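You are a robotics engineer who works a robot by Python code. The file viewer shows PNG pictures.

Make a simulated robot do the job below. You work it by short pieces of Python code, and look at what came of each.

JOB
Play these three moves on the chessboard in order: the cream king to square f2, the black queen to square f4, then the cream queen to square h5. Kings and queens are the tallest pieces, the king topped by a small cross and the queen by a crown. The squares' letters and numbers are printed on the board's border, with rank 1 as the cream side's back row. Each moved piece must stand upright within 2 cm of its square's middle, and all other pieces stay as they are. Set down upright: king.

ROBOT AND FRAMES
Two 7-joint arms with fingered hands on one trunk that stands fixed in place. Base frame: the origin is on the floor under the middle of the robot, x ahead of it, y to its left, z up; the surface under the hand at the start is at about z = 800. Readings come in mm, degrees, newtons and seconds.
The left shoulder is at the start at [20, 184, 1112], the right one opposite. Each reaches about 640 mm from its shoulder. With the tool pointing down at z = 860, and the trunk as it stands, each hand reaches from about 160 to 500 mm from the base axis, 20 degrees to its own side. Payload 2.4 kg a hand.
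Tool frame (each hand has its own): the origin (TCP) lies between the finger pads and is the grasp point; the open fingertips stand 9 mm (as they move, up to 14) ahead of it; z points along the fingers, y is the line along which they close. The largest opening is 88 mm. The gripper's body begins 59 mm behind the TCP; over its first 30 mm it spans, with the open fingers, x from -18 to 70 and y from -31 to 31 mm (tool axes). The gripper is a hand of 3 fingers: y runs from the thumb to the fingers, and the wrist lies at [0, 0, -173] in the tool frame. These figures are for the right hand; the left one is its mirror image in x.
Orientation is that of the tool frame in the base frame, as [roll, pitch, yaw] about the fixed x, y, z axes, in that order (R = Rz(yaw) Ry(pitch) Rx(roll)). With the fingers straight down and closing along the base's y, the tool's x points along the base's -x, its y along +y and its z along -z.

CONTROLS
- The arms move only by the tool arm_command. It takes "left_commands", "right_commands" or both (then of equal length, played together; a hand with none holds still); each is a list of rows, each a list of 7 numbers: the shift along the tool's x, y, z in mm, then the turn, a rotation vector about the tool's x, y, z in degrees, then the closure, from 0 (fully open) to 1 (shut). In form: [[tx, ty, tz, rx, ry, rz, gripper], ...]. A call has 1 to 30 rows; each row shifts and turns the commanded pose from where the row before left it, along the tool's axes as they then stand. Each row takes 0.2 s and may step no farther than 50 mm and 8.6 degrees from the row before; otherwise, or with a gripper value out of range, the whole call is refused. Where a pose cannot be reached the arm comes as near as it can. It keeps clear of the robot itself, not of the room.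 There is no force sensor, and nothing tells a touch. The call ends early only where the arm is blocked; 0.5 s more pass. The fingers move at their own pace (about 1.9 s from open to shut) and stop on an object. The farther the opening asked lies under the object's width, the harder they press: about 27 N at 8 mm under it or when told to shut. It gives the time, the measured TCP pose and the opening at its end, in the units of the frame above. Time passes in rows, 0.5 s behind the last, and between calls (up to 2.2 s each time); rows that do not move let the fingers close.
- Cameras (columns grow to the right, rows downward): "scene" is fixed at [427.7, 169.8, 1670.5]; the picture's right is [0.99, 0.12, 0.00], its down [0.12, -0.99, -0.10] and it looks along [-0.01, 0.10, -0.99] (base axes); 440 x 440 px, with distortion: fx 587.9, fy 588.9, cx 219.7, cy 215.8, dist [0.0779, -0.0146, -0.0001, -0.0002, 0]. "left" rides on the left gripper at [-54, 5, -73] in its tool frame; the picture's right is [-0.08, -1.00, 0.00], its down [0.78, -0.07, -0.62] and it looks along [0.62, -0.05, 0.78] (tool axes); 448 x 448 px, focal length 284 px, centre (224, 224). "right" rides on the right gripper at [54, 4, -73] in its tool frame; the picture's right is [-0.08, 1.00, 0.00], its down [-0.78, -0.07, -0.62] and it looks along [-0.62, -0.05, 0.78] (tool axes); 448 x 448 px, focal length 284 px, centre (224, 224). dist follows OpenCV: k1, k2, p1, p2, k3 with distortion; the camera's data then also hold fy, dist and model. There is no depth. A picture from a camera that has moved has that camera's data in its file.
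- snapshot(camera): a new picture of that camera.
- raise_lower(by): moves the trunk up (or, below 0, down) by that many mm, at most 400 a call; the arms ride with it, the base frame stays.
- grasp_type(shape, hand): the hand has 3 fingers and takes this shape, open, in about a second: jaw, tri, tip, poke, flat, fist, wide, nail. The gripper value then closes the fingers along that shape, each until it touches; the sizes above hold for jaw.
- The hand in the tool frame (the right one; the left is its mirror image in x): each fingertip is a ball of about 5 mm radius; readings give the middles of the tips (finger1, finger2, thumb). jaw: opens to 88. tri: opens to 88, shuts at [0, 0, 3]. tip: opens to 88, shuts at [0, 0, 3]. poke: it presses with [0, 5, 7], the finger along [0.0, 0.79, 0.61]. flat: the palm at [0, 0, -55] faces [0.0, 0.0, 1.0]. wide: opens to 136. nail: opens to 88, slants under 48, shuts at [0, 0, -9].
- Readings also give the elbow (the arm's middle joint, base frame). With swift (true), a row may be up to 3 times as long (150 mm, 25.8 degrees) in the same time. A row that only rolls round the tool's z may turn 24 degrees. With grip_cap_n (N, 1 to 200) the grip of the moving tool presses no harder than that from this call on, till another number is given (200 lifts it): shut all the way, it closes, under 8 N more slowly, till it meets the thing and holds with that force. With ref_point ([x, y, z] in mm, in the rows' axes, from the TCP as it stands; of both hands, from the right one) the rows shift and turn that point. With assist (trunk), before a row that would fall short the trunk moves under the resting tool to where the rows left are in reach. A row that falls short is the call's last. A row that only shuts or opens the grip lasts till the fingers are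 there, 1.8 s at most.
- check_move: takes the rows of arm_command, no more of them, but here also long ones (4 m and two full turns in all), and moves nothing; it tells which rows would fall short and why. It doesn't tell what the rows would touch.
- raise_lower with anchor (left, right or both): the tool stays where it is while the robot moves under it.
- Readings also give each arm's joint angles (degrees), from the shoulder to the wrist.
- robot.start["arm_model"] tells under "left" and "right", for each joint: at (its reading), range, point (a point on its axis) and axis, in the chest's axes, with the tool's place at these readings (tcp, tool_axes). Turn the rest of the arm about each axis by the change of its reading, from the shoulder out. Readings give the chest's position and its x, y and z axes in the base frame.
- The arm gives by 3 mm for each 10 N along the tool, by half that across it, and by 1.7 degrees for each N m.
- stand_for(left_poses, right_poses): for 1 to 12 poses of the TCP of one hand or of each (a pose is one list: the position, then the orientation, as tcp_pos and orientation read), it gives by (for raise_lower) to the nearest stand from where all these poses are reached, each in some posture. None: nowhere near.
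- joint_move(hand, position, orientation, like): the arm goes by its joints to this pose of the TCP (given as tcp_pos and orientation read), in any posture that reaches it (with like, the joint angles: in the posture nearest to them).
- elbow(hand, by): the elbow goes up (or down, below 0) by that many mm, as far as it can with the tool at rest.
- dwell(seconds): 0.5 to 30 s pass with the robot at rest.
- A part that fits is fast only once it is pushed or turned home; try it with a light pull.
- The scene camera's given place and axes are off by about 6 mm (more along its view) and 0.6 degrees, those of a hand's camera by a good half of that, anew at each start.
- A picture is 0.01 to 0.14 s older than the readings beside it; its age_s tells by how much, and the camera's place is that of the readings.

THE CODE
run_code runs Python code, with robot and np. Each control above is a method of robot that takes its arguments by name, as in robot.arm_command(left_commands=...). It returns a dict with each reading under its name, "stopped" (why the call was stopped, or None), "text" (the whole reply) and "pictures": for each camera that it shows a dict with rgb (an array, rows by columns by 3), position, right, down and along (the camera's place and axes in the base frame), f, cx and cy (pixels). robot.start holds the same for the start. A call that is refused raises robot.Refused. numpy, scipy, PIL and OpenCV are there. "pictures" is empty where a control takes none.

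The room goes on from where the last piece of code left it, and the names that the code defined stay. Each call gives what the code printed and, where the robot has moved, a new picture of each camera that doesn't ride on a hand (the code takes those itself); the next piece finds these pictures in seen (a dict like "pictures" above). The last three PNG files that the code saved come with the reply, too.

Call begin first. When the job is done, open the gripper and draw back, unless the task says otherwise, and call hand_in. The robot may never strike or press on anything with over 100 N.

Request:
begin()

```text
The code runs in /workdir/runs/start0.
clock: 0.0
left_tcp_pos: [240.5, 331.4, 1085.5]
left_orientation: [180.0, 0.0, 180.0]
left_opening: 87.8
left_shape: jaw
left_fingertips: [[-8.2, 49.1, 2.8], [8.9, 49.0, 3.7], [-0.1, -49.8, 3.6]]
left_joint angles: [160.2, -10.5, -49.4, 111.5, 24.1, -65.0, 32.8]
left_elbow: [115.1, 161.0, 1329.2]
right_tcp_pos: [272.2, 45.9, 1018.0]
right_orientation: [-179.9, 0.0, 180.0]
right_opening: 88.1
right_shape: jaw
right_fingertips: [[8.1, 49.3, 3.5], [-8.4, 49.1, 3.6], [-0.8, -49.7, 3.3]]
right_joint angles: [141.1, -7.1, 54.1, 94.9, -31.8, -59.3, -23.2]
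right_elbow: [177.8, -133.5, 1285.6]
trunk travel left (down, up): [-325.0, 505.0]
chest position: [-0.1, -0.0, 1112.1]
chest axes: [[1.0, -0.0002, -0.0002], [0.0002, 1.0, -0.0001], [0.0002, 0.0001, 1.0]]
at 0 s; pictures: scene
```

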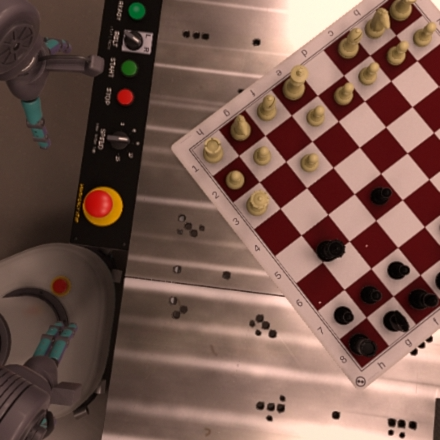

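```python
from PIL import Image
import cv2, json
s=robot.start
print(s.keys())
print({k:v for k,v in s['pictures']['scene'].items() if k!='rgb'})
print(s['arm_model'])
def save(p,name,scale=2,crop=None):
    im=Image.fromarray(p['rgb'])
    if crop: im=im.crop(crop)
    im=im.resize((int(im.width*scale),int(im.height*scale)),Image.BICUBIC)
    im.save(name)
sc0=s['pictures']['scene']
save(sc0,'scene.png',3)
L=robot.snapshot(camera='left'); R=robot.snapshot(camera='right')
print(L['text'])
save(L['pictures']['left'],'l.png'); save(R['pictures']['right'],'r.png')
print({k:v for k,v in L['pictures']['left'].items() if k!='rgb'})
```

```text
dict_keys(['stopped', 'text', 'clock', 'left_tcp_pos', 'left_orientation', 'left_opening', 'left_shape', 'left_fingertips', 'left_joint angles', 'left_elbow', 'right_tcp_pos', 'right_orientation', 'right_opening', 'right_shape', 'right_fingertips', 'right_joint angles', 'right_elbow', 'trunk travel left (down, up)', 'chest position', 'chest axes', 'pictures', 'arm_model'])
{'position': array([ 427.7,  169.8, 1670.5]), 'right': array([0.9929, 0.1191, 0.    ]), 'down': array([ 0.1185, -0.9879, -0.1001]), 'along': array([-0.0119,  0.0994, -0.995 ]), 'f': 587.9, 'cx': 219.7, 'cy': 215.8, 'fy': 588.9, 'dist': array([ 0.0779, -0.0146, -0.0001, -0.0002,  0.    ]), 'model': 'radial', 'age_s': 0.043}
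{'left': {'at': [160.17, -10.52, -49.44, 111.47, 24.07, -64.99, 32.77], 'range': [[-66.0, 170.0], [-23.0, 147.0], [-147.0, 147.0], [2.0, 144.0], [-164.0, 164.0], [-115.0, 115.0], [-172.0, 172.0]], 'point': [[19.8, 123.1, 0.2], [19.8, 184.2, 0.3], [43.7, 171.1, 66.6], [116.8, 160.1, 219.1], [165.9, 216.7, 211.0], [239.6, 331.1, 147.6], [239.7, 331.1, 92.6]], 'axis': [[0.0, -1.0, -0.0001], [-0.9408, 0.0, 0.339], [-0.3333, 0.1826, -0.925], [-0.6744, 0.6393, 0.3693], [-0.491, -0.7619, 0.4223], [0.8407, -0.5416, 0.0004], [-0.0006, -0.0002, 1.0]], 'slides': [False, False, False, False, False, False, False], 'tcp': [239.7, 331.1, -25.5], 'tool_axes': [[-1.0, 0.0003, -0.0006], [0.0003, 1.0, 0.0002], [0.0006, 0.0002, -1.0]]}, 'right': {'at': [141.1, -7.14, 54.09, 94.85, -31.8, -59.26, -23.2], 'range': [[-66.0, 170.0], [-23.0, 147.0], [-147.0, 147.0], [2.0, 144.0], [-164.0, 164.0], [-115.0, 115.0], [-172.0, 172.0]], 'point': [[19.8, -123.3, 0.2], [19.8, -184.4, 0.2], [64.5, -175.5, 55.6], [179.1, -133.6, 173.3], [220.2, -72.8, 156.4], [271.1, 45.9, 79.8], [271.2, 45.9, 24.8]], 'axis': [[0.0, -1.0, -0.0001], [0.7784, 0.0001, -0.6278], [0.6229, 0.1242, 0.7723], [-0.6762, 0.5819, 0.4518], [0.3392, 0.7903, -0.5102], [0.9193, -0.3935, 0.0016], [0.0019, 0.0004, -1.0]], 'slides': [False, False, False, False, False, False, False], 'tcp': [271.4, 46.0, -93.3], 'tool_axes': [[-1.0, -0.0004, -0.0019], [-0.0004, 1.0, 0.0004], [0.0019, 0.0004, -1.0]]}}
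taken
{'position': array([ 293.6,  335.2, 1158. ]), 'right': array([ 8.400e-02, -9.964e-01, -5.000e-04]), 'down': array([-0.7804, -0.0661,  0.6217]), 'along': array([-0.6195, -0.0519, -0.7833]), 'f': 284.0, 'cx': 224.0, 'cy': 224.0, 'age_s': 0.042}
at 0 s; pictures: scene.png, l.png, r.png
```

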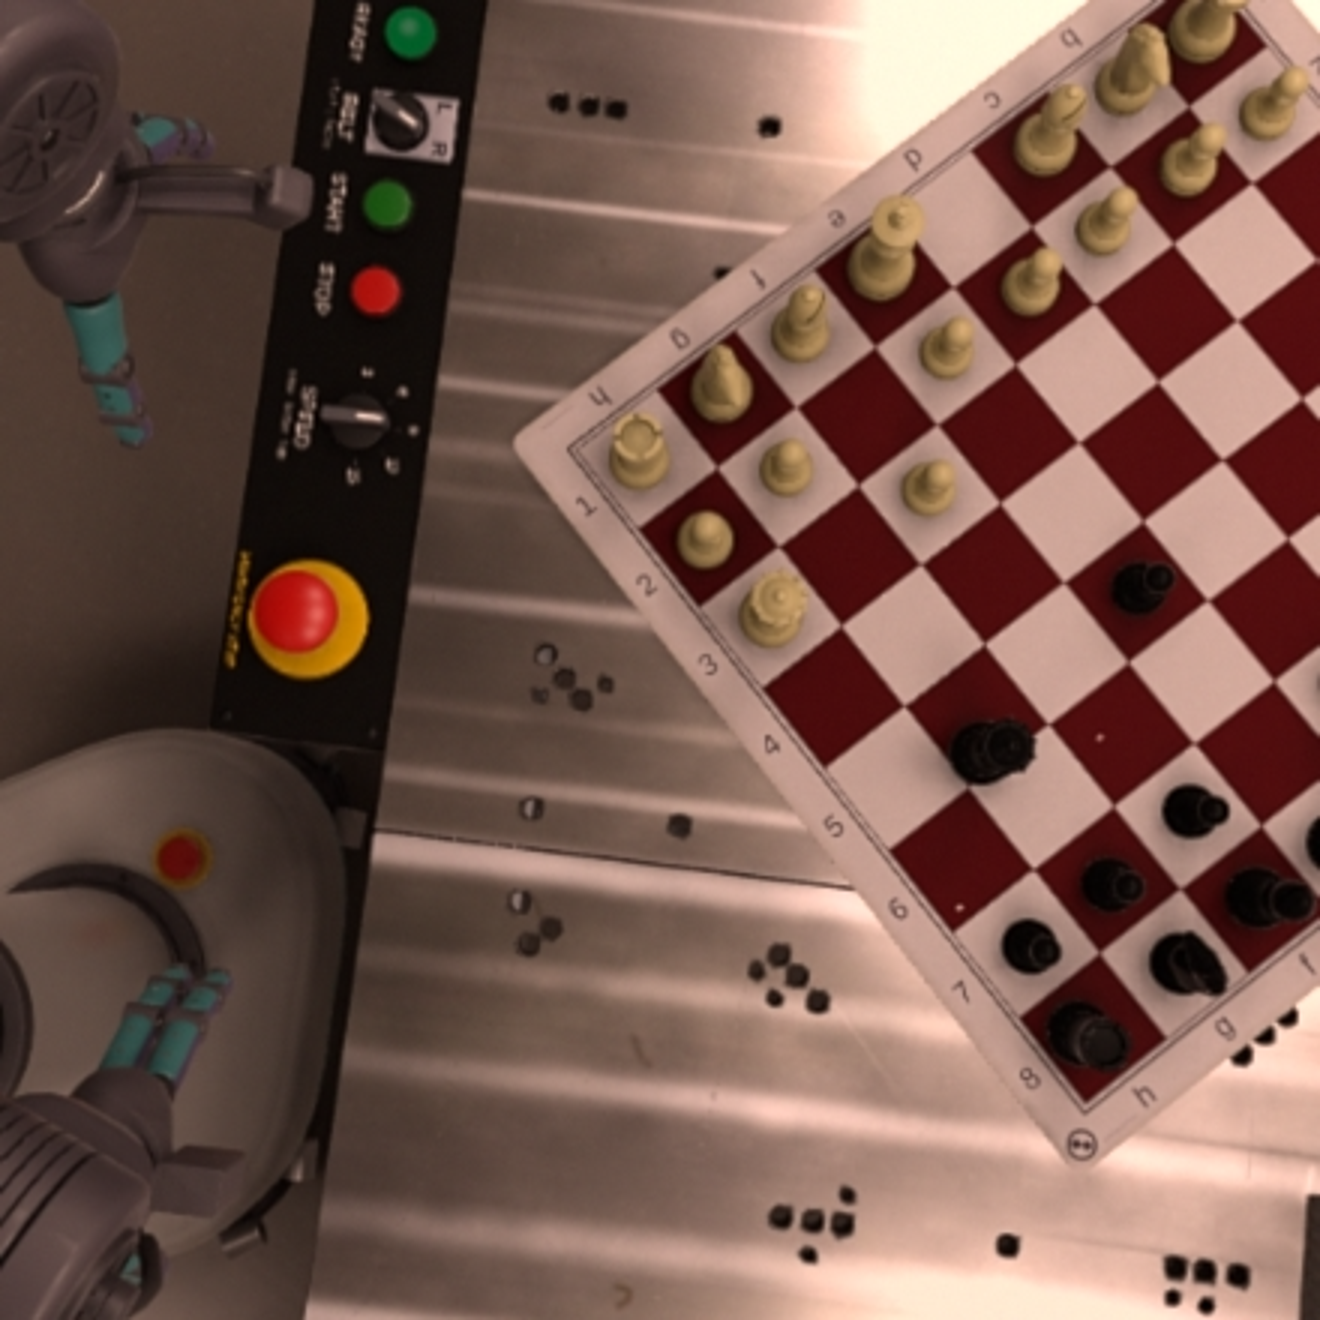

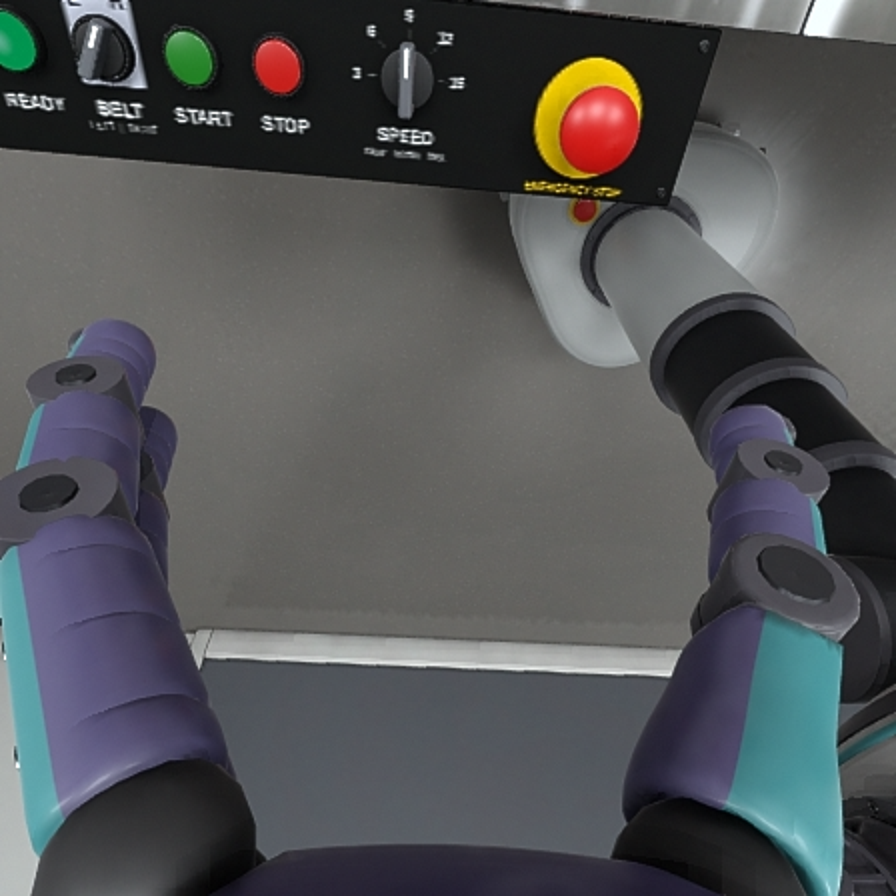

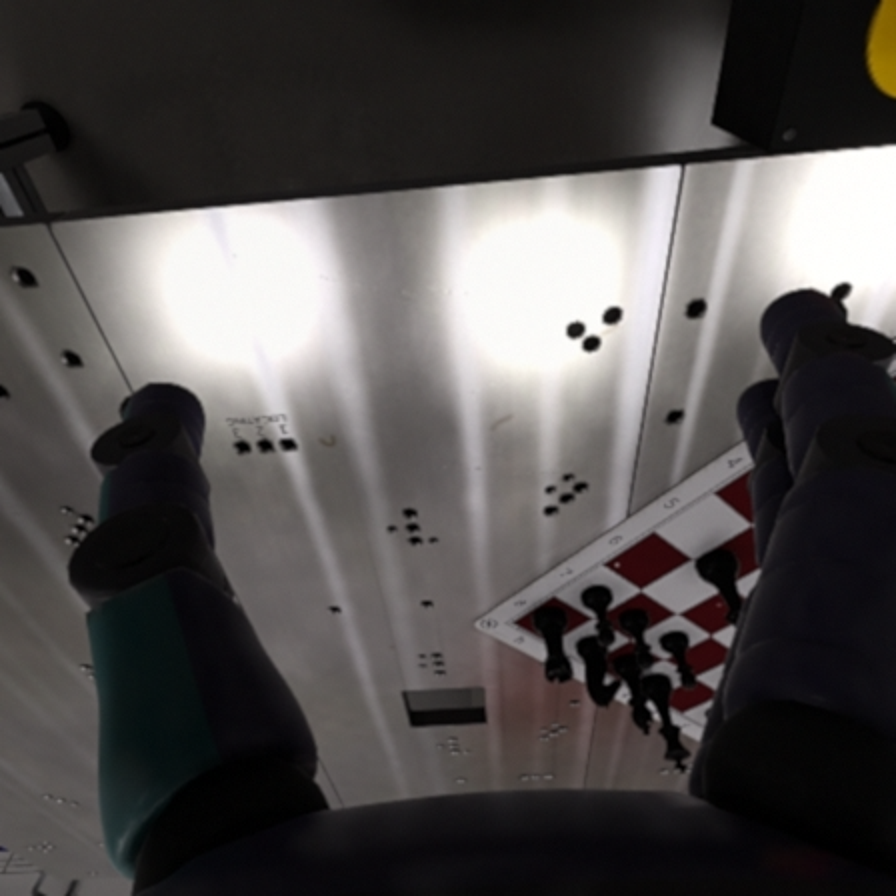

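```python
from scipy.spatial.transform import Rotation as Rot
from scipy.optimize import least_squares
def camK(p):
    K=np.array([[p['f'],0,p['cx']],[0,p.get('fy',p['f']),p['cy']],[0,0,1.]])
    d=np.array(p.get('dist',np.zeros(5)),float)
    Rm=np.array([p['right'],p['down'],p['along']],float)
    U,_,V=np.linalg.svd(Rm); Rm=U@V
    return K,d,Rm,np.array(p['position'],float)
def proj(p,X):
    K,d,Rm,C=camK(p)
    X=np.atleast_2d(np.array(X,float))
    uv,_=cv2.projectPoints((X-C)@Rm.T,np.zeros(3),np.zeros(3),K,d)
    return uv.reshape(-1,2)
def ray(p,uv):
    K,d,Rm,C=camK(p)
    n=cv2.undistortPoints(np.array(uv,float).reshape(-1,1,2),K,d).reshape(-1,2)
    v=np.c_[n,np.ones(len(n))]@Rm
    return C,v/np.linalg.norm(v,axis=1,keepdims=True)
def onz(p,uv,z):
    C,v=ray(p,uv)
    return C+v*((z-C[2])/v[:,2])[:,None]
# grid coords: (i=file boundary 0..8 (a..h), j = rank boundary 0..8)
man={(7,1):(718,467),(6,1):(797,408),(5,1):(876,348),(4,1):(955,288),(7,3):(842,626),(7,4):(905,706),(6,4):(986,645),(7,7):(1099,954),(6,6):(1114,804),(4,4):(1144,522),(2,2):(1175,243),(3,4):(1225,461)}
G=np.array(list(man.keys()),float); P=(np.array(list(man.values()),float)+0.5)/3-0.5
H,_=cv2.findHomography(G,P)
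gray=cv2.cvtColor(sc0['rgb'],cv2.COLOR_RGB2GRAY)
ids=[(i,j) for i in range(1,8) for j in range(1,8)]
pp=cv2.perspectiveTransform(np.array(ids,float).reshape(-1,1,2),H).reshape(-1,2)
ok=(pp[:,0]<432)&(pp[:,1]>7)
ids=np.array(ids)[ok]; pp=pp[ok]
rf=cv2.cornerSubPix(gray,pp.astype(np.float32).reshape(-1,1,2).copy(),(4,4),(-1,-1),(3,50,0.001)).reshape(-1,2)
good=np.linalg.norm(rf-pp,axis=1)<1.2
ids_s=ids[good]; uv_s=rf[good]
print(len(ids),good.sum())
def bpt(b,g):
    g=np.atleast_2d(np.array(g,float)); x,y,th,sq,z=b
    c,s_=np.cos(th),np.sin(th)
    u=(g[:,0]-4)*sq; v=(g[:,1]-4)*sq
    return np.c_[x+c*u-s_*v,y+s_*u+c*v,np.full(len(g),z)]
for z in (800,805,815):
    r=least_squares(lambda q:(proj(sc0,bpt([*q,z],ids_s))-uv_s).ravel(),[650,330,np.radians(-135),50],loss='soft_l1',f_scale=0.3)
    print(z,r.x,np.degrees(r.x[2]),np.sqrt((r.fun**2).mean()))
    if z==805: B0=[*r.x,z]
def sq(n,b=None):
    return bpt(B if b is None else b,[[ord(n[0])-97+.5,int(n[1])-.5]])[0]
B=B0
for n in ['e1','f2','g5','f4','h3','h5','h1','a1','h8','a8']: print(n,sq(n).round(1))
print(onz(sc0,np.array([[978,752],[882,268],[772,617]])/3,815))
```

```text
37 37
800 [647.84314776 348.35938097  -2.36464554  50.19416465] -135.4842094517235 0.11611926000838105
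805 [646.57868396 347.33376707  -2.36464554  49.90585813] -135.48420945165213 0.11611926004250908
815 [644.04975636 345.28253924  -2.36464554  49.32924509] -135.48420945424166 0.1161192600220909
e1 [506.3 454.4 805. ]
f2 [505.7 383.8 805. ]
g5 [575.1 242.1 805. ]
f4 [575.7 312.6 805. ]
h3 [469.5 278.2 805. ]
h5 [539.5 207.1 805. ]
h1 [399.6 349.4 805. ]
a1 [648.7 594.3 805. ]
h8 [644.5 100.3 805. ]
a8 [893.6 345.2 805. ]
[[576.5416894  223.25026481 815.        ]
 [504.73354403 455.84068131 815.        ]
 [470.41157851 276.60837086 815.        ]]
at 0 s; pictures: none, as the robot has not moved
```

```python
def tri(obs):
    A=np.zeros((3,3));b=np.zeros(3);rs=[]
    for p,uv in obs:
        C,v=ray(p,[uv]);v=v[0];M=np.eye(3)-np.outer(v,v);A+=M;b+=M@C;rs.append((M,C))
    X=np.linalg.solve(A,b)
    return X.round(1),[round(float(np.linalg.norm(M@(X-C))),1) for M,C in rs]
l0=L['pictures']['left']; r0=R['pictures']['right']
print('estop',tri([(sc0,(296/3,611/3)),(l0,(300,65))]))
print('stop',tri([(sc0,(376/3,291/3)),(l0,(139,33))]))
print('screw near',tri([(sc0,(227/3,716/3)),(l0,(662/2,193/2))]))
print('screw far',tri([(sc0,(373/3,733/3)),(l0,(704/2,46/2))]))
print('corner logo',tri([(sc0,(1081/3,1144/3)),(r0,(489/2,624/2))]))
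def ori(az,tilt,roll=0):
    # tool z tilted from straight down toward azimuth az
    return Rot.from_euler('z',az,degrees=True)*Rot.from_euler('y',-tilt,degrees=True)*Rot.from_euler('xyz',[180,0,180],degrees=True)*Rot.from_euler('z',roll,degrees=True)
def rpy(Rr): return Rr.as_euler('xyz',degrees=True).tolist()
print(ori(0,50).as_matrix().round(2))
for tilt in (40,45,50,55):
    poses=[]
    for n,az in [('e1',29),('f2',22),('g5',5),('f4',13),('h3',10),('h5',3)]:
        for z in (865,960):
            poses.append([*sq(n)[:2],z,*rpy(ori(az,tilt))])
    print(tilt,robot.stand_for(left_poses=poses)['text'])
```

```text
estop (array([244.1, 251.5, 823.9]), [2.3, 2.3])
stop (array([259.1, 414.9, 820.3]), [2.2, 2.2])
screw near (array([210.2, 198.2, 792.5]), [1.7, 1.7])
screw far (array([283. , 198.8, 792.7]), [1.9, 1.9])
corner logo (array([644.9,  47.2, 802. ]), [2.5, 2.5])
[[-0.64 -0.    0.77]
 [ 0.    1.    0.  ]
 [-0.77  0.   -0.64]]
40 by: None
45 by: None
50 by: None
55 by: -100.0
at 0 s; pictures: scene
```

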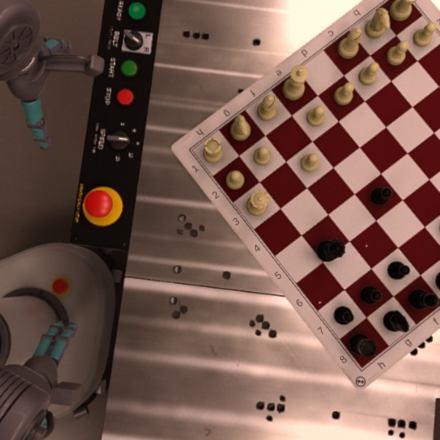

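```python
AM=s['arm_model']['left']
def fk(q,chest=(0,0,1112.1),AM=AM):
    T=np.eye(4);pts=[]
    for i in range(7):
        a=np.array(AM['axis'][i]);a=a/np.linalg.norm(a);p=np.array(AM['point'][i])
        pts.append(T[:3,:3]@p+T[:3,3]+chest)
        Ri=Rot.from_rotvec(a*np.radians(q[i]-AM['at'][i])).as_matrix()
        Ti=np.eye(4);Ti[:3,:3]=Ri;Ti[:3,3]=p-Ri@p
        T=T@Ti
    tcp=T[:3,:3]@np.array(AM['tcp'])+T[:3,3]+chest
    Rt=T[:3,:3]@np.array(AM['tool_axes']).T
    return tcp,Rt,np.array(pts)
print(fk(AM['at']))
for n,az in [('e1',29),('f2',22),('g5',5),('f4',13),('h3',10),('h5',3)]:
    out=[]
    for tilt in (20,30,40,45,50,55,60):
        r=robot.stand_for(left_poses=[[*sq(n)[:2],865,*rpy(ori(az,tilt))]])
        out.append((tilt,r['by']))
    print(n,out)
```

```text
(array([ 239.7,  331.1, 1086.6]), array([[-1.e+00,  3.e-04,  6.e-04],
       [ 3.e-04,  1.e+00,  2.e-04],
       [-6.e-04,  2.e-04, -1.e+00]]), array([[  19.8,  123.1, 1112.3],
       [  19.8,  184.2, 1112.4],
       [  43.7,  171.1, 1178.7],
       [ 116.8,  160.1, 1331.2],
       [ 165.9,  216.7, 1323.1],
       [ 239.6,  331.1, 1259.7],
       [ 239.7,  331.1, 1204.7]]))
e1 [(20, None), (30, None), (40, None), (45, -100.0), (50, -100.0), (55, -100.0), (60, -100.0)]
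f2 [(20, None), (30, -100.0), (40, -100.0), (45, -100.0), (50, -100.0), (55, -100.0), (60, -100.0)]
g5 [(20, None), (30, None), (40, None), (45, -100.0), (50, -100.0), (55, -100.0), (60, -100.0)]
f4 [(20, None), (30, None), (40, None), (45, None), (50, -100.0), (55, -100.0), (60, -100.0)]
h3 [(20, -100.0), (30, -100.0), (40, 0.0), (45, 0.0), (50, 0.0), (55, 0.0), (60, 0.0)]
h5 [(20, None), (30, -100.0), (40, -100.0), (45, -100.0), (50, -100.0), (55, -100.0), (60, -100.0)]
at 0 s; pictures: scene
```

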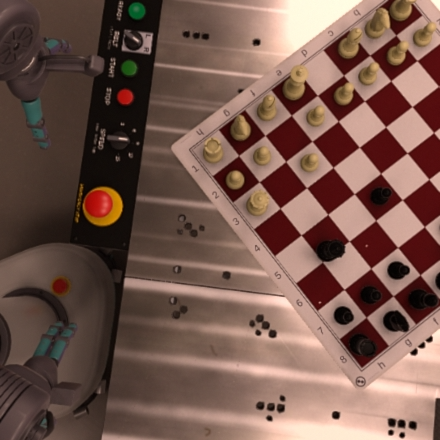

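```python
st={'last':s}
def pose(hand='left',r=None):
    r=r or st['last']
    return np.array(r[hand+'_tcp_pos'],float),Rot.from_euler('xyz',r[hand+'_orientation'],degrees=True)
cmd={h:pose(h) for h in ('left','right')}
grip={'left':0.,'right':0.}
def mkrows(p0,R0,p1,R1,g,step=25,astep=6,ease=False):
    dR=(R0.inv()*R1).as_rotvec()
    n=max(1,int(np.ceil(max(np.linalg.norm(p1-p0)/step,np.degrees(np.linalg.norm(dR))/astep))))
    ts=np.linspace(0,1,n+1)
    if ease:
        n=int(np.ceil(n*1.57)); ts=0.5-0.5*np.cos(np.pi*np.linspace(0,1,n+1))
    rows=[]
    for a,b in zip(ts[:-1],ts[1:]):
        Ra=R0*Rot.from_rotvec(dR*a)
        rows.append([*Ra.inv().apply((p1-p0)*(b-a)).tolist(),*np.degrees(dR*(b-a)).tolist(),float(g)])
    return rows
def rep(r,hand='left'):
    st['last']=r
    print(hand,'stopped',r['stopped'],'tcp',r[hand+'_tcp_pos'],'ori',r[hand+'_orientation'],'open',r[hand+'_opening'],'elbow',r[hand+'_elbow'],'q',r[hand+'_joint angles'],'chest z',r['chest position'][2])
def move(p,Rr=None,g=None,hand='left',step=25,astep=6,check=False,ease=False,**kw):
    p0,R0=cmd[hand]; p=np.array(p,float); Rr=R0 if Rr is None else Rr
    g=grip[hand] if g is None else g
    rows=mkrows(p0,R0,p,Rr,g,step,astep,ease)
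    if check:
        print(robot.check_move(**{hand+'_commands':rows[:30]})['text']); return
    for k in range(0,len(rows),30):
        r=robot.arm_command(**{hand+'_commands':rows[k:k+30]},**kw)
        if r['stopped']: break
    rep(r,hand); grip[hand]=g
    pm,Rm=pose(hand,r)
    err=pm-p; aerr=np.degrees((Rm*Rr.inv()).as_rotvec())
    print('  err',err.round(1),aerr.round(1))
    if r['stopped'] or np.linalg.norm(err)>6:
        cmd[hand]=(pm,Rm); print(r['text']); raise RuntimeError('move fell short')
    cmd[hand]=(p,Rr)
    return r
def snap(c,name=None,scale=2,crop=None):
    p=robot.snapshot(camera=c)['pictures'][c]
    if name: save(p,name,scale,crop)
    return p
move([420,330,1060],ori(15,70),check=True)
```

```text
every row is in reach
left fingertips at the last pose, as now bent (base frame): [[412.0, 379.0, 1067.0], [407.0, 377.0, 1052.0], [435.0, 282.0, 1059.0]]
at 0 s; pictures: scene
```

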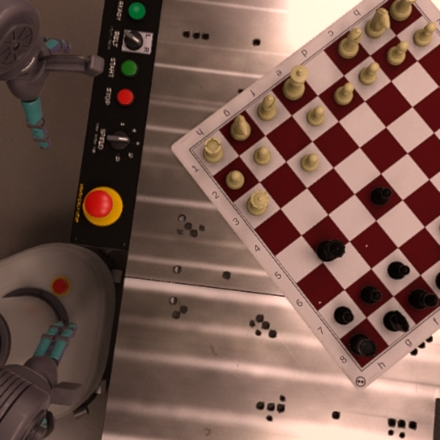

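```python
move([420,330,1060],ori(15,70))
l1=snap('left','l.png',2.5)
```

```text
left stopped None tcp [419.1, 328.5, 1060.9] ori [179.7, 70.1, -165.2] open 87.8 elbow [183.5, 155.4, 1283.6] q [141.3, -9.7, -34.7, 123.8, 158.6, -51.3, -52.3] chest z 1112.5
  err [-0.9 -1.5  0.9] [ 0.1 -0.1  0.1]
at 3 s; pictures: scene, l.png
```

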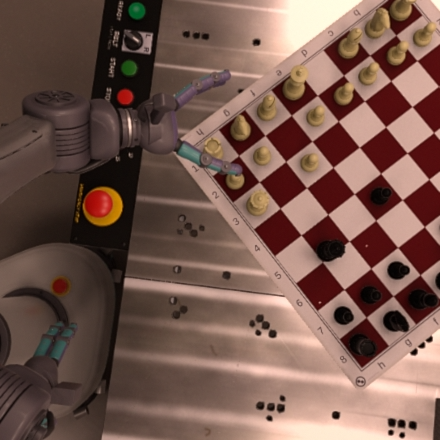

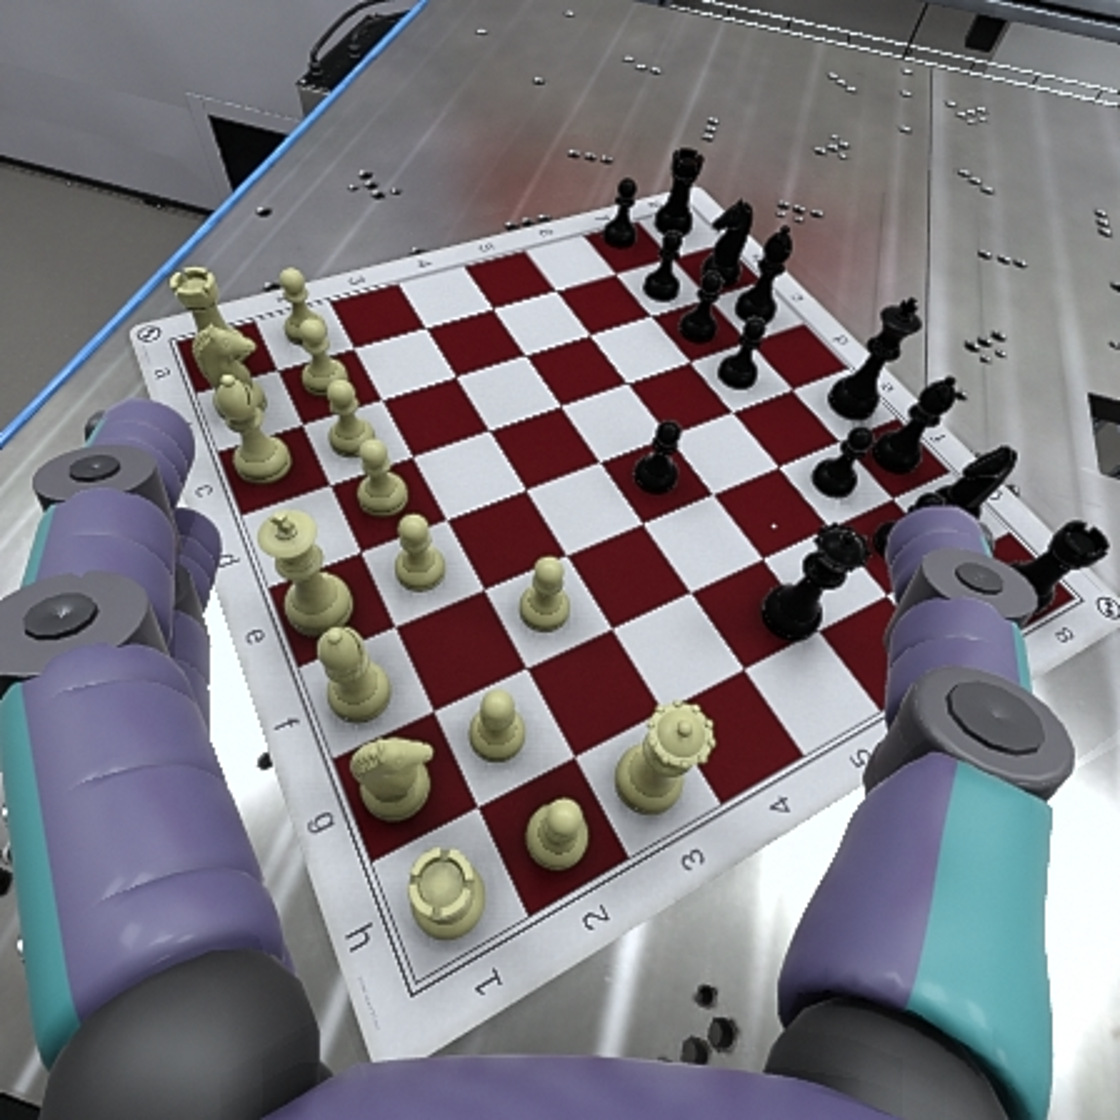

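```python
views=[(l1,pose())]
move(cmd['right'][0]+[0,-30,70],hand='right')
r=robot.raise_lower(by=-100); rep(r); rep(r,'right')
cmd={h:pose(h) for h in ('left','right')}
l2=snap('left','l2.png',2.5); views.append((l2,pose()))
move([470,260,990],ori(10,60),check=True)
```

```text
right stopped None tcp [271.8, 17.2, 1087.5] ori [180.0, 0.0, 180.0] open 88.1 elbow [157.0, -169.2, 1308.9] q [148.4, 1.6, 56.8, 93.3, -28.4, -71.5, -28.2] chest z 1112.5
  err [-0.4  1.3 -0.5] [ 0.1 -0.  -0. ]
left stopped None tcp [419.2, 329.2, 959.9] ori [179.9, 69.9, -165.0] open 87.8 elbow [186.1, 161.0, 1186.4] q [141.9, -9.1, -34.3, 123.8, 158.5, -50.9, -53.1] chest z 1012.0
right stopped None tcp [271.0, 17.5, 988.2] ori [-179.9, 0.0, 180.0] open 88.1 elbow [158.5, -169.4, 1207.2] q [148.3, 1.7, 57.2, 93.0, -28.7, -72.0, -28.0] chest z 1012.0
every row is in reach
left fingertips at the last pose, as now bent (base frame): [[468.0, 310.0, 996.0], [460.0, 308.0, 982.0], [481.0, 211.0, 989.0]]
at 6 s; pictures: scene, l2.png
```

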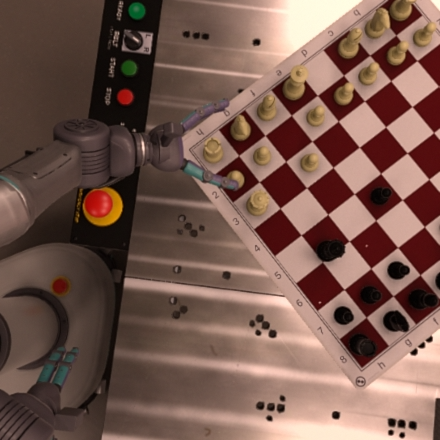

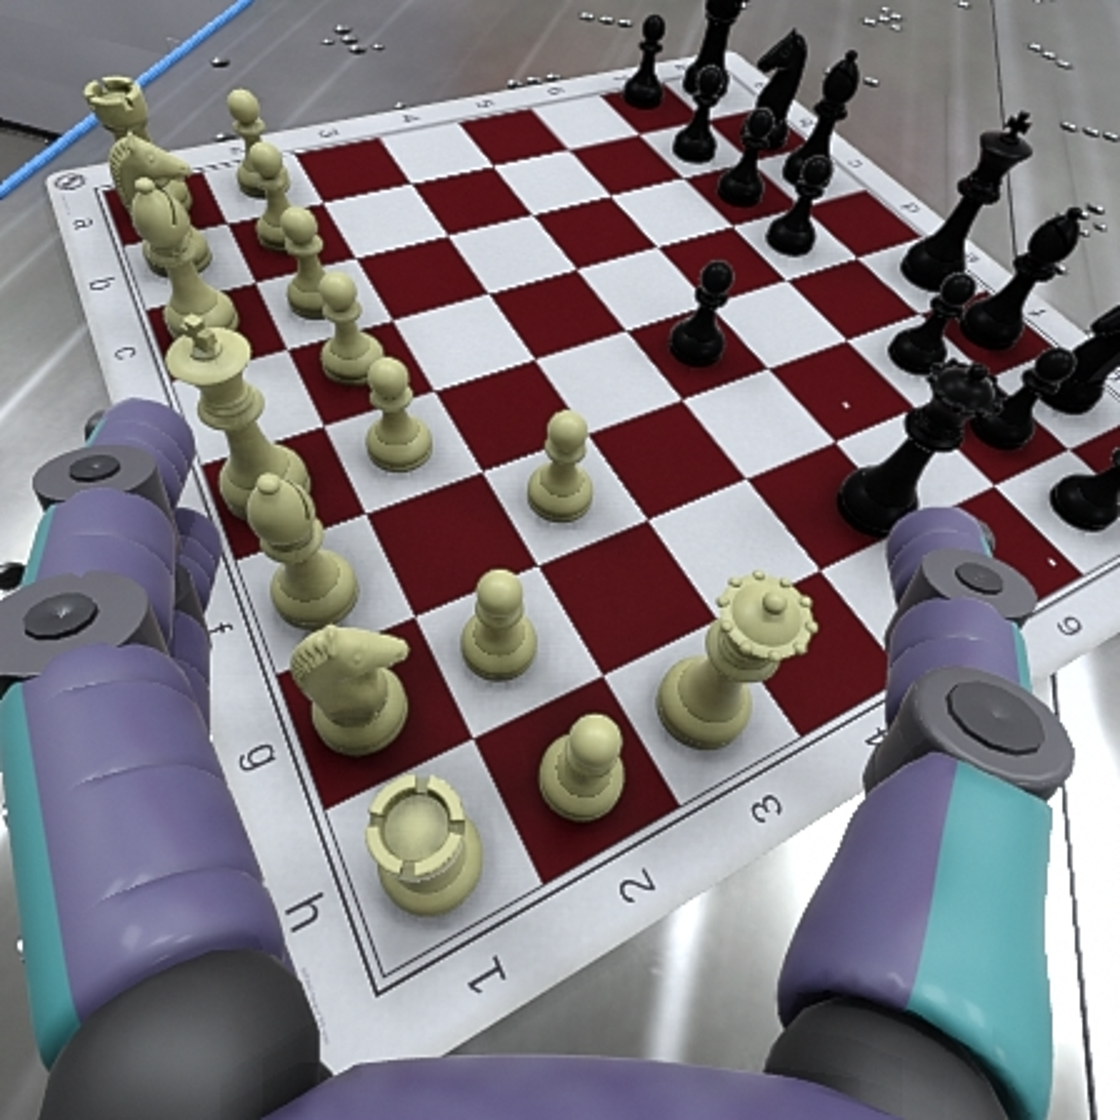

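```python
rng_=np.array(AM['range'])
def ik(p,Rr,q0,cz=1012.,w=0.02):
    Rm=Rr.as_matrix()
    def f(q):
        t,Rt,_=fk(q,(0,0,cz))
        return np.r_[t-p,200*Rot.from_matrix(Rt@Rm.T).as_rotvec(),w*(q-q0)]
    r=least_squares(f,np.clip(q0,rng_[:,0]+1,rng_[:,1]-1),bounds=(rng_[:,0],rng_[:,1]))
    return r.x.round(1),round(np.linalg.norm(r.fun[:6]),1),fk(r.x,(0,0,cz))[2][3].round(0)
for q0 in (np.array([130,-5,-30,90,-20,30,120.]),np.array([141.9,-9.1,-34.3,123.8,158.5,-50.9,-53.1])):
  for n,az in [('e1',29),('f2',22),('g5',5),('f4',13),('h3',10),('h5',3)]:
    for z in (865,940):
        print(n,z,ik(np.r_[sq(n)[:2],z],ori(az,52),q0))
```

```text
e1 865 (array([117. ,  26.6, -12.4,  61.6, -24.9,  -0.4, 114.5]), np.float64(0.0), array([ 220.,  296., 1086.]))
e1 940 (array([128.8,  26.3, -12.8,  61.9, -20.3, -11. , 105.7]), np.float64(0.0), array([ 201.,  296., 1125.]))
f2 865 (array([122. ,  14.6, -17.8,  77.8, -26.5,   9.8, 122.3]), np.float64(0.0), array([ 228.,  252., 1113.]))
f2 940 (array([135. ,  17.6, -14. ,  78.1, -24.5,  -2.5, 112.7]), np.float64(0.0), array([ 198.,  262., 1154.]))
g5 865 (array([ 1.136e+02,  7.100e+00, -1.000e-01,  6.050e+01, -2.560e+01,
       -1.100e+00,  1.125e+02]), np.float64(0.0), array([ 248.,  214., 1083.]))
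g5 940 (array([124. ,   8.7,   2.7,  60.8, -19.6, -11.5, 103.2]), np.float64(0.0), array([ 231.,  219., 1123.]))
f4 865 (array([110.3,  13.9,  -0.9,  52.3, -21.8,  -5.8, 108.3]), np.float64(0.0), array([ 247.,  242., 1068.]))
f4 940 (array([120.6,  14. ,  -0.8,  52.7, -16.4, -15.5, 101.1]), np.float64(0.0), array([ 233.,  242., 1108.]))
h3 865 (array([129.8,  -2.9, -19.2, 103.7, -23.4,  27.1, 124. ]), np.float64(0.0), array([ 220.,  181., 1146.]))
h3 940 (array([145.2,   3. , -13.9, 103.9, -28.8,  12.2, 120.6]), np.float64(0.0), array([ 177.,  203., 1194.]))
h5 865 (array([121.7,  -4.1,  -9. ,  80.1, -24.9,  11.2, 123.3]), np.float64(0.0), array([ 237.,  171., 1116.]))
h5 940 (array([133.6,   1.7,  -1.6,  80.4, -24.1,  -1.3, 114.5]), np.float64(0.0), array([ 211.,  192., 1158.]))
e1 865 (array([108. ,  10.1, -43.1,  61.6, 105.3, -20. ,  17. ]), np.float64(0.1), array([ 247.,  244., 1066.]))
e1 940 (array([109.3,   2.4, -64.8,  62. ,  99.1, -35.7,  38.8]), np.float64(0.1), array([ 248.,  218., 1080.]))
f2 865 (array([121.5,  13.2, -19.7,  77.8, 147.6, -10.6, -49.7]), np.float64(0.0), array([ 229.,  247., 1112.]))
f2 940 (array([120.8,  -5.6, -49.2,  78.1, 102.5, -28.9,  20.2]), np.float64(0.1), array([ 235.,  181., 1120.]))
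g5 865 (array([107.1, -12. , -37.7,  60.5, 105.4, -21.6,  17.8]), np.float64(0.1), array([ 253.,  150., 1062.]))
g5 940 (array([110.3, -18.5, -56.7,  60.9,  99.1, -36.2,  38.1]), np.float64(0.1), array([ 244.,  129., 1080.]))
f4 865 (array([100. ,  -6.9, -52. ,  52.4, 102.4, -25.9,  33.8]), np.float64(0.1), array([ 259.,  176., 1038.]))
f4 940 (array([120.6,  14.2,  -0.3,  52.7, 162.2,  15.6, -78. ]), np.float64(0.1), array([ 233.,  243., 1108.]))
h3 865 (array([128.2,  -7. , -23.1, 103.7, 152.1, -29.1, -47.1]), np.float64(0.0), array([ 222.,  165., 1141.]))
h3 940 (array([144.7,   1. , -15.7, 103.9, 144.4, -13.4, -50.7]), np.float64(0.0), array([ 178.,  195., 1193.]))
h5 865 (array([121.4,  -5.9, -11.3,  80.1, 149. , -12.1, -48.3]), np.float64(0.0), array([ 237.,  165., 1115.]))
h5 940 (array([125. , -22.7, -36.8,  80.4, 103.4, -27.7,  18.7]), np.float64(0.1), array([ 218.,  106., 1125.]))
at 6 s; pictures: none, as the robot has not moved
```

```python
move([430,320,1080],ori(15,62))
views.append((snap('left'),pose()))
qq=ik(np.array([450,320,1060.]),ori(15,55),np.array([150,10,-15,100,-20,0,110.]))
print(qq)
r=robot.joint_move(hand='left',position=[450,320,1060],orientation=rpy(ori(15,55)),like=qq[0].tolist())
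rep(r); cmd['left']=(np.array([450,320,1060.]),ori(15,55))
views.append((snap('left','l.png'),pose()))
```

```text
left stopped None tcp [429.9, 320.0, 1081.4] ori [179.7, 62.2, -165.2] open 87.8 elbow [105.1, 170.4, 1239.0] q [164.9, -7.1, -29.8, 107.0, 95.1, -17.2, 1.1] chest z 1012.1
  err [-0.1  0.   1.4] [ 0.2 -0.2  0.1]
(array([164.3,  11.2, -12.7,  97.6, -22.1, -10.1, 105.8]), np.float64(0.0), array([ 108.,  236., 1230.]))
left stopped None tcp [449.5, 319.4, 1060.0] ori [180.0, 54.8, -164.9] open 87.8 elbow [108.7, 229.8, 1232.7] q [164.1, 9.7, -13.9, 97.6, -13.0, -9.9, 98.0] chest z 1011.5
at 10 s; pictures: scene, l.png
```

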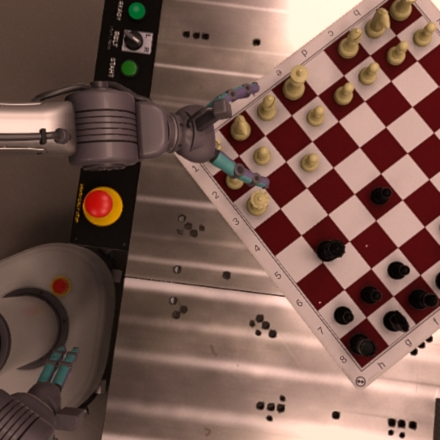

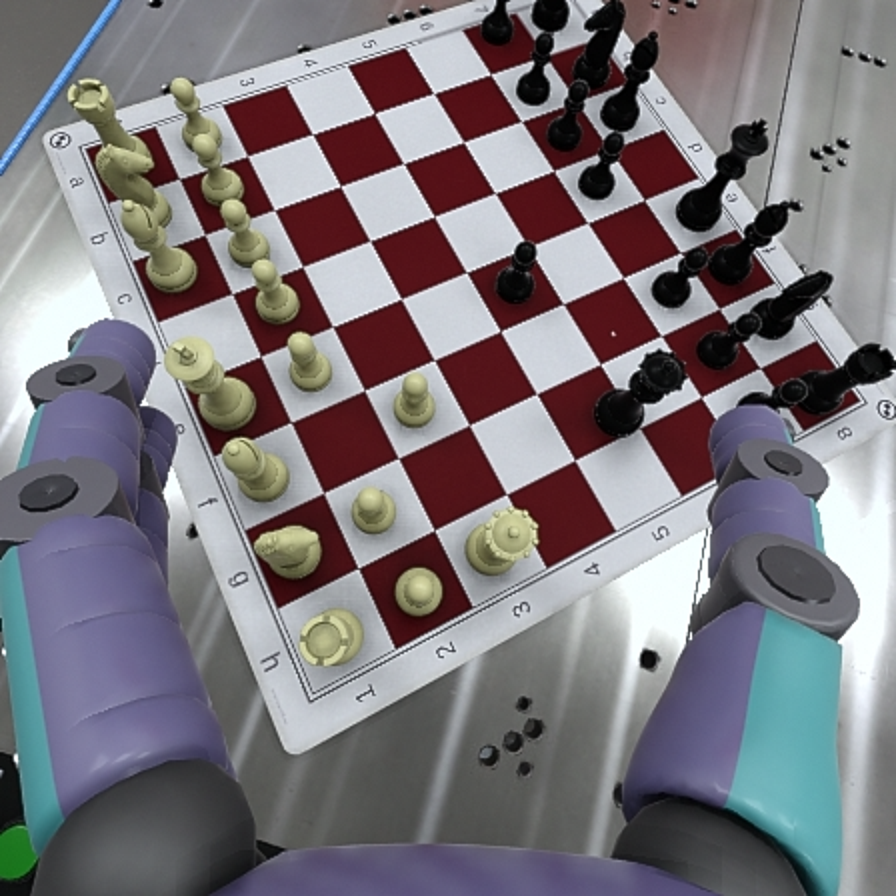

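```python
vp=[([540,240,990],ori(0,58)),([450,230,985],ori(5,85)),([440,400,985],ori(30,85)),([490,430,985],ori(35,55)),([470,380,1000],ori(0,65,-25)),([480,300,1000],ori(40,60,25))]
ims=[]
for p,Rr in vp:
    move(p,Rr)
    v=snap('left'); views.append((v,pose())); ims.append(v['rgb'])
Image.fromarray(np.vstack([np.hstack(ims[:3]),np.hstack(ims[3:])])).save('m.png')
```

```text
left stopped None tcp [540.9, 240.1, 988.4] ori [179.8, 58.0, 180.0] open 87.8 elbow [192.1, 234.6, 1171.7] q [139.7, 12.1, 1.7, 81.2, -14.5, -0.7, 92.3] chest z 1011.5
  err [ 0.9  0.1 -1.6] [ 0.1 -0.   0.2]
left stopped None tcp [449.8, 231.0, 984.2] ori [179.3, 84.9, -175.9] open 87.8 elbow [174.9, 179.3, 1194.6] q [145.7, -1.9, -9.1, 124.9, -2.4, 63.9, 97.5] chest z 1011.5
  err [-0.2  1.  -0.8] [ 0.1  0.1 -0.2]
left stopped None tcp [440.4, 399.6, 985.1] ori [179.5, 84.9, -150.3] open 87.8 elbow [183.9, 234.4, 1181.8] q [141.5, 9.6, -24.6, 112.3, 5.2, 55.5, 95.5] chest z 1011.1
  err [ 0.4 -0.4  0.1] [-0.   0.1  0.2]
left stopped None tcp [489.0, 430.6, 985.0] ori [179.8, 54.8, -145.0] open 87.8 elbow [195.7, 237.7, 1163.6] q [136.0, 9.7, -28.7, 74.7, 9.6, -8.1, 95.5] chest z 1009.5
  err [-1.   0.6  0. ] [-0.   0.2  0.2]
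left stopped None tcp [469.4, 378.9, 1000.7] ori [-137.9, 55.6, -132.3] open 87.8 elbow [102.8, 361.4, 1149.7] q [157.8, 47.3, -2.0, 92.1, -7.3, 0.4, 74.7] chest z 1009.5
  err [-0.6 -1.1  0.7] [ 0.3 -0.2 -0. ]
left stopped None tcp [480.8, 299.0, 1000.2] ori [143.9, 51.5, 176.9] open 87.8 elbow [182.6, 102.1, 1168.3] q [139.3, -23.3, -31.4, 93.4, -10.4, -6.7, 119.7] chest z 1009.7
  err [ 0.8 -1.   0.2] [-0.1  0.2 -0.2]
at 20 s; pictures: scene, m.png
```

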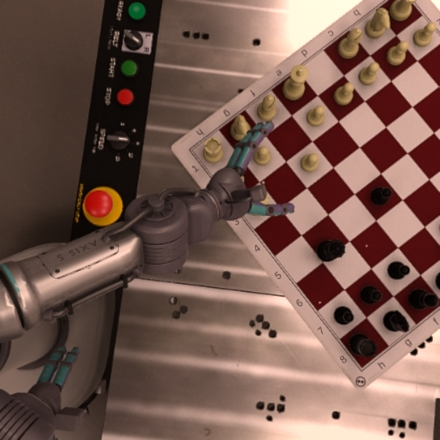

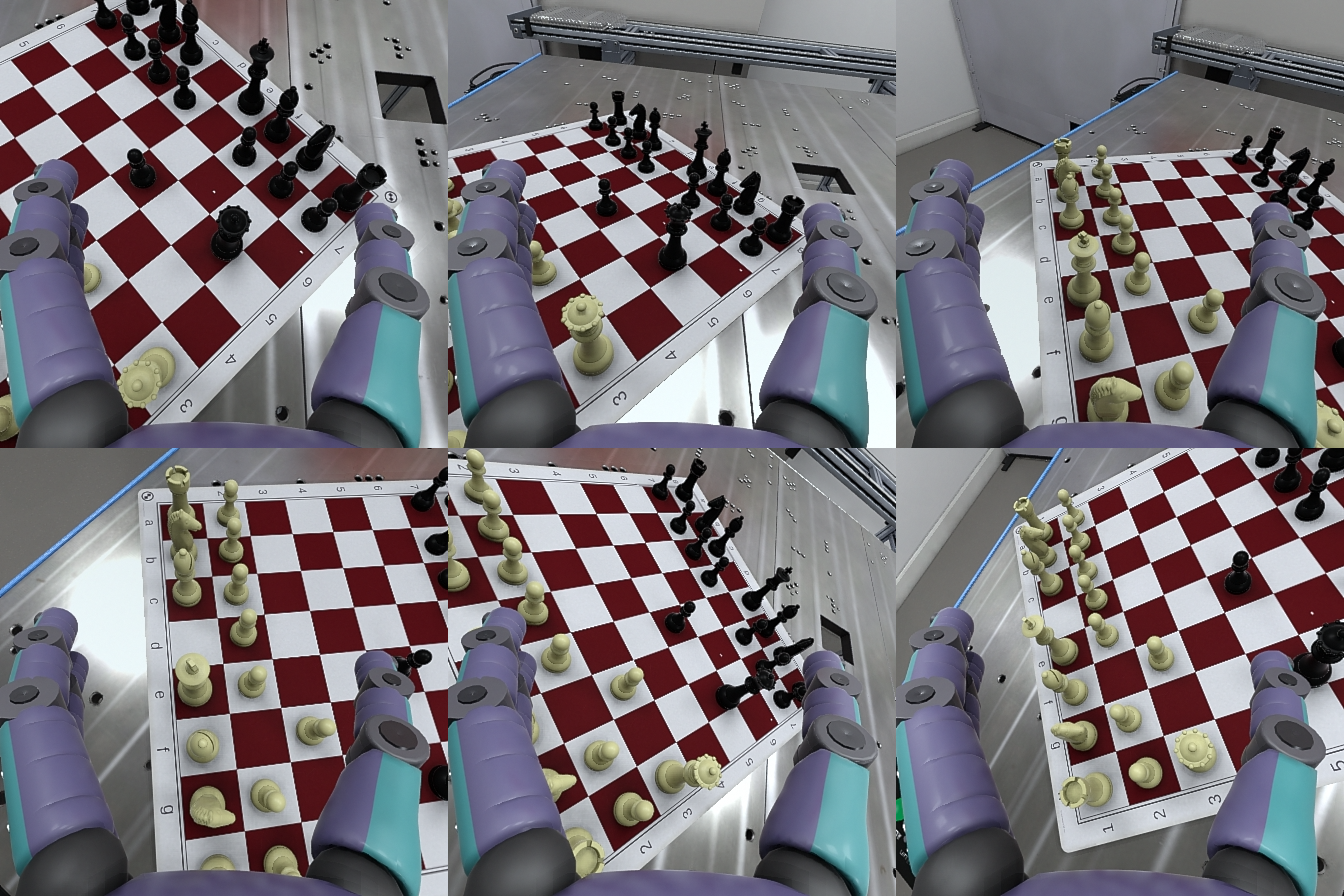

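```python
ALL=np.array([(i,j) for i in range(1,8) for j in range(1,8)])
def detect(p,b,maxd=6,win=4):
    img=p['rgb']; g=img[:,:,1].copy(); h,w=g.shape
    pp=proj(p,bpt(b,ALL)); out=[]
    for k,(ij,uv) in enumerate(zip(ALL,pp)):
        if not(10<uv[0]<w-10 and 10<uv[1]<h-10): continue
        c=cv2.cornerSubPix(g,uv.astype(np.float32).reshape(1,1,2).copy(),(win+2,win+2),(-1,-1),(3,50,0.001))
        c=cv2.cornerSubPix(g,c,(win,win),(-1,-1),(3,50,0.001)).ravel()
        if np.linalg.norm(c-uv)>maxd: continue
        okk=True;vals={0:[],1:[]}
        for di in(-1,1):
            for dj in(-1,1):
                for a,bb in((.15,.15),(.25,.1),(.1,.25)):
                    q=proj(p,bpt(b,[ij+np.array([di*a,dj*bb])]))[0]-uv+c
                    if not(0<=q[0]<w-1 and 0<=q[1]<h-1): okk=False;continue
                    px=img[int(round(q[1])),int(round(q[0]))].astype(float)
                    dark=((ij[0]+(di-1)//2)+(ij[1]+(dj-1)//2))%2==0
                    vals[int(dark)].append(px)
        if not okk: continue
        d=np.array(vals[1]);l=np.array(vals[0])
        if (d[:,0]>1.6*d[:,1]).all() and (d[:,0]>25).all() and l[:,1].min()>2*d[:,1].max() and (l[:,2]>0.8*l[:,1]).all(): out.append((ij,c))
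    return np.array([o[0] for o in out]),np.array([o[1] for o in out])
def corr(p,e):
    # e: rotvec (deg) and shift (mm) in camera axes
    K,d,Rm,C=camK(p); q=dict(p)
    R2=Rot.from_rotvec(np.radians(e[:3])).as_matrix()@Rm
    q['right'],q['down'],q['along']=R2; q['position']=C+Rm.T@np.array(e[3:6]); return q
eL=np.zeros(6);eS=np.zeros(6);B=list(B0)
for it in range(2):
    dets=[detect(corr(v,eL),B,maxd=7 if it==0 else 3) for v,_ in views]
    print([len(d[0]) for d in dets])
    def f(x):
        b=x[:5];res=[]
        for (v,_),(ij,uv) in zip(views,dets):
            if len(ij): res.append((proj(corr(v,x[5:11]),bpt(b,ij))-uv).ravel())
        res.append((proj(corr(sc0,x[11:17]),bpt(b,ids_s))-uv_s).ravel())
        res.append(x[5:8]/0.35);res.append(x[8:11]/3.5);res.append(x[11:14]/0.6);res.append(x[14:17]/6)
        return np.concatenate(res)
    r=least_squares(f,np.r_[B,eL,eS],loss='soft_l1',f_scale=1,x_scale='jac')
    B=r.x[:5];eL=r.x[5:11];eS=r.x[11:17]
    print(B.round(3),eL.round(2),eS.round(2),np.sqrt((r.fun**2).mean()))
for (v,_),(ij,uv) in zip(views,dets): 
    e=proj(corr(v,eL),bpt(B,ij))-uv; print(e.mean(0).round(2),e.std(0).round(2))
for n in ['e1','f2','g5','f4','h3','h5']: print(n,sq(n).round(1))
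```

```text
[37, 34, 38, 41, 23, 19, 14, 23, 33, 30]
[646.578 350.084  -2.363  49.964 802.246] [-0.07 -0.16 -0.28 -0.55  2.96  0.58] [-0.13  0.01  0.12  0.37  0.17  2.12] 0.4087209202276924
[37, 35, 38, 41, 23, 19, 17, 24, 33, 30]
[646.585 350.147  -2.363  49.96  802.199] [-0.06 -0.17 -0.27 -0.69  2.89  0.59] [-0.13  0.01  0.12  0.4   0.13  2.23] 0.41025156087340225
[-0.6  0. ] [0.2  0.29]
[-0.41  0.44] [0.29 0.16]
[ 0.07 -0.07] [0.11 0.19]
[ 0.02 -0.13] [0.15 0.21]
[-0.11  0.36] [0.17 0.13]
[ 0.2  -0.25] [0.17 0.09]
[ 0.06 -0.2 ] [0.3  0.26]
[-0.4   0.57] [0.13 0.24]
[ 0.67 -0.16] [0.3  0.33]
[ 0.66 -0.59] [0.11 0.26]
e1 [506.  457.1 802.2]
f2 [505.5 386.4 802.2]
g5 [575.2 244.6 802.2]
f4 [575.7 315.3 802.2]
h3 [469.5 280.7 802.2]
h5 [539.7 209.5 802.2]
at 20 s; pictures: none, as the robot has not moved
```

```python
from PIL import ImageDraw
def fix(p,e0=None,maxd=4,verbose=False):
    q=corr(p,eL if e0 is None else e0)
    ij,uv=detect(q,B,maxd=maxd)
    if len(ij)<4:
        if verbose: print('few corners',len(ij))
        return q
    r=least_squares(lambda e:np.r_[(proj(corr(q,e),bpt(B,ij))-uv).ravel()/0.2,e[:3]/0.2,e[3:]/1.0],np.zeros(6),loss='soft_l1')
    if verbose: print('fix',len(ij),r.x.round(2))
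    return corr(q,r.x)
V=[fix(v) for v,_ in views]; SC=corr(sc0,eS)
def side(p,xy,w=30,z0=-15,z1=110,res=5,grid=True):
    # rectify on the vertical plane through xy that faces the camera
    d=np.array(xy[:2])-p['position'][:2]; d/=np.linalg.norm(d); t=np.array([d[1],-d[0],0])
    us=np.arange(-w,w,1/res); zs=np.arange(z1,z0,-1/res)
    U,Z=np.meshgrid(us,zs)
    X=np.r_[xy[:2],B[4]]+U[...,None]*t+Z[...,None]*np.array([0,0,1])
    m=proj(p,X.reshape(-1,3)).reshape(*U.shape,2).astype(np.float32)
    im=cv2.remap(p['rgb'],m[...,0],m[...,1],cv2.INTER_CUBIC)
    im=(255*(im/255.)**0.7).astype(np.uint8)
    I=Image.fromarray(im);D=ImageDraw.Draw(I)
    if grid:
        D.line([(w*res,0),(w*res,I.height)],fill=(0,255,0))
        for z in range(0,z1,10):
            y=(z1-z)*res; D.line([(0,y),(25,y)],fill=(0,200,255)); D.line([(w*res-4,y),(w*res+4,y)],fill=(0,200,255)); D.text((27,y-5),str(z),fill=(0,200,255))
    return np.array(I)
K0=sq('e1'); CQ0=sq('h3'); BQ0=np.array([577,226,802.])
Image.fromarray(np.hstack([side(V[i],K0) for i in (1,6,4+5,8,3)])).save('k.png')
Image.fromarray(np.hstack([side(V[i],BQ0) for i in (1,5,4,8,3)])).save('bq.png')
Image.fromarray(np.hstack([side(V[i],CQ0) for i in (1,5,0,8,4)])).save('cq.png')
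```

```text
at 20 s; pictures: k.png, bq.png, cq.png
```

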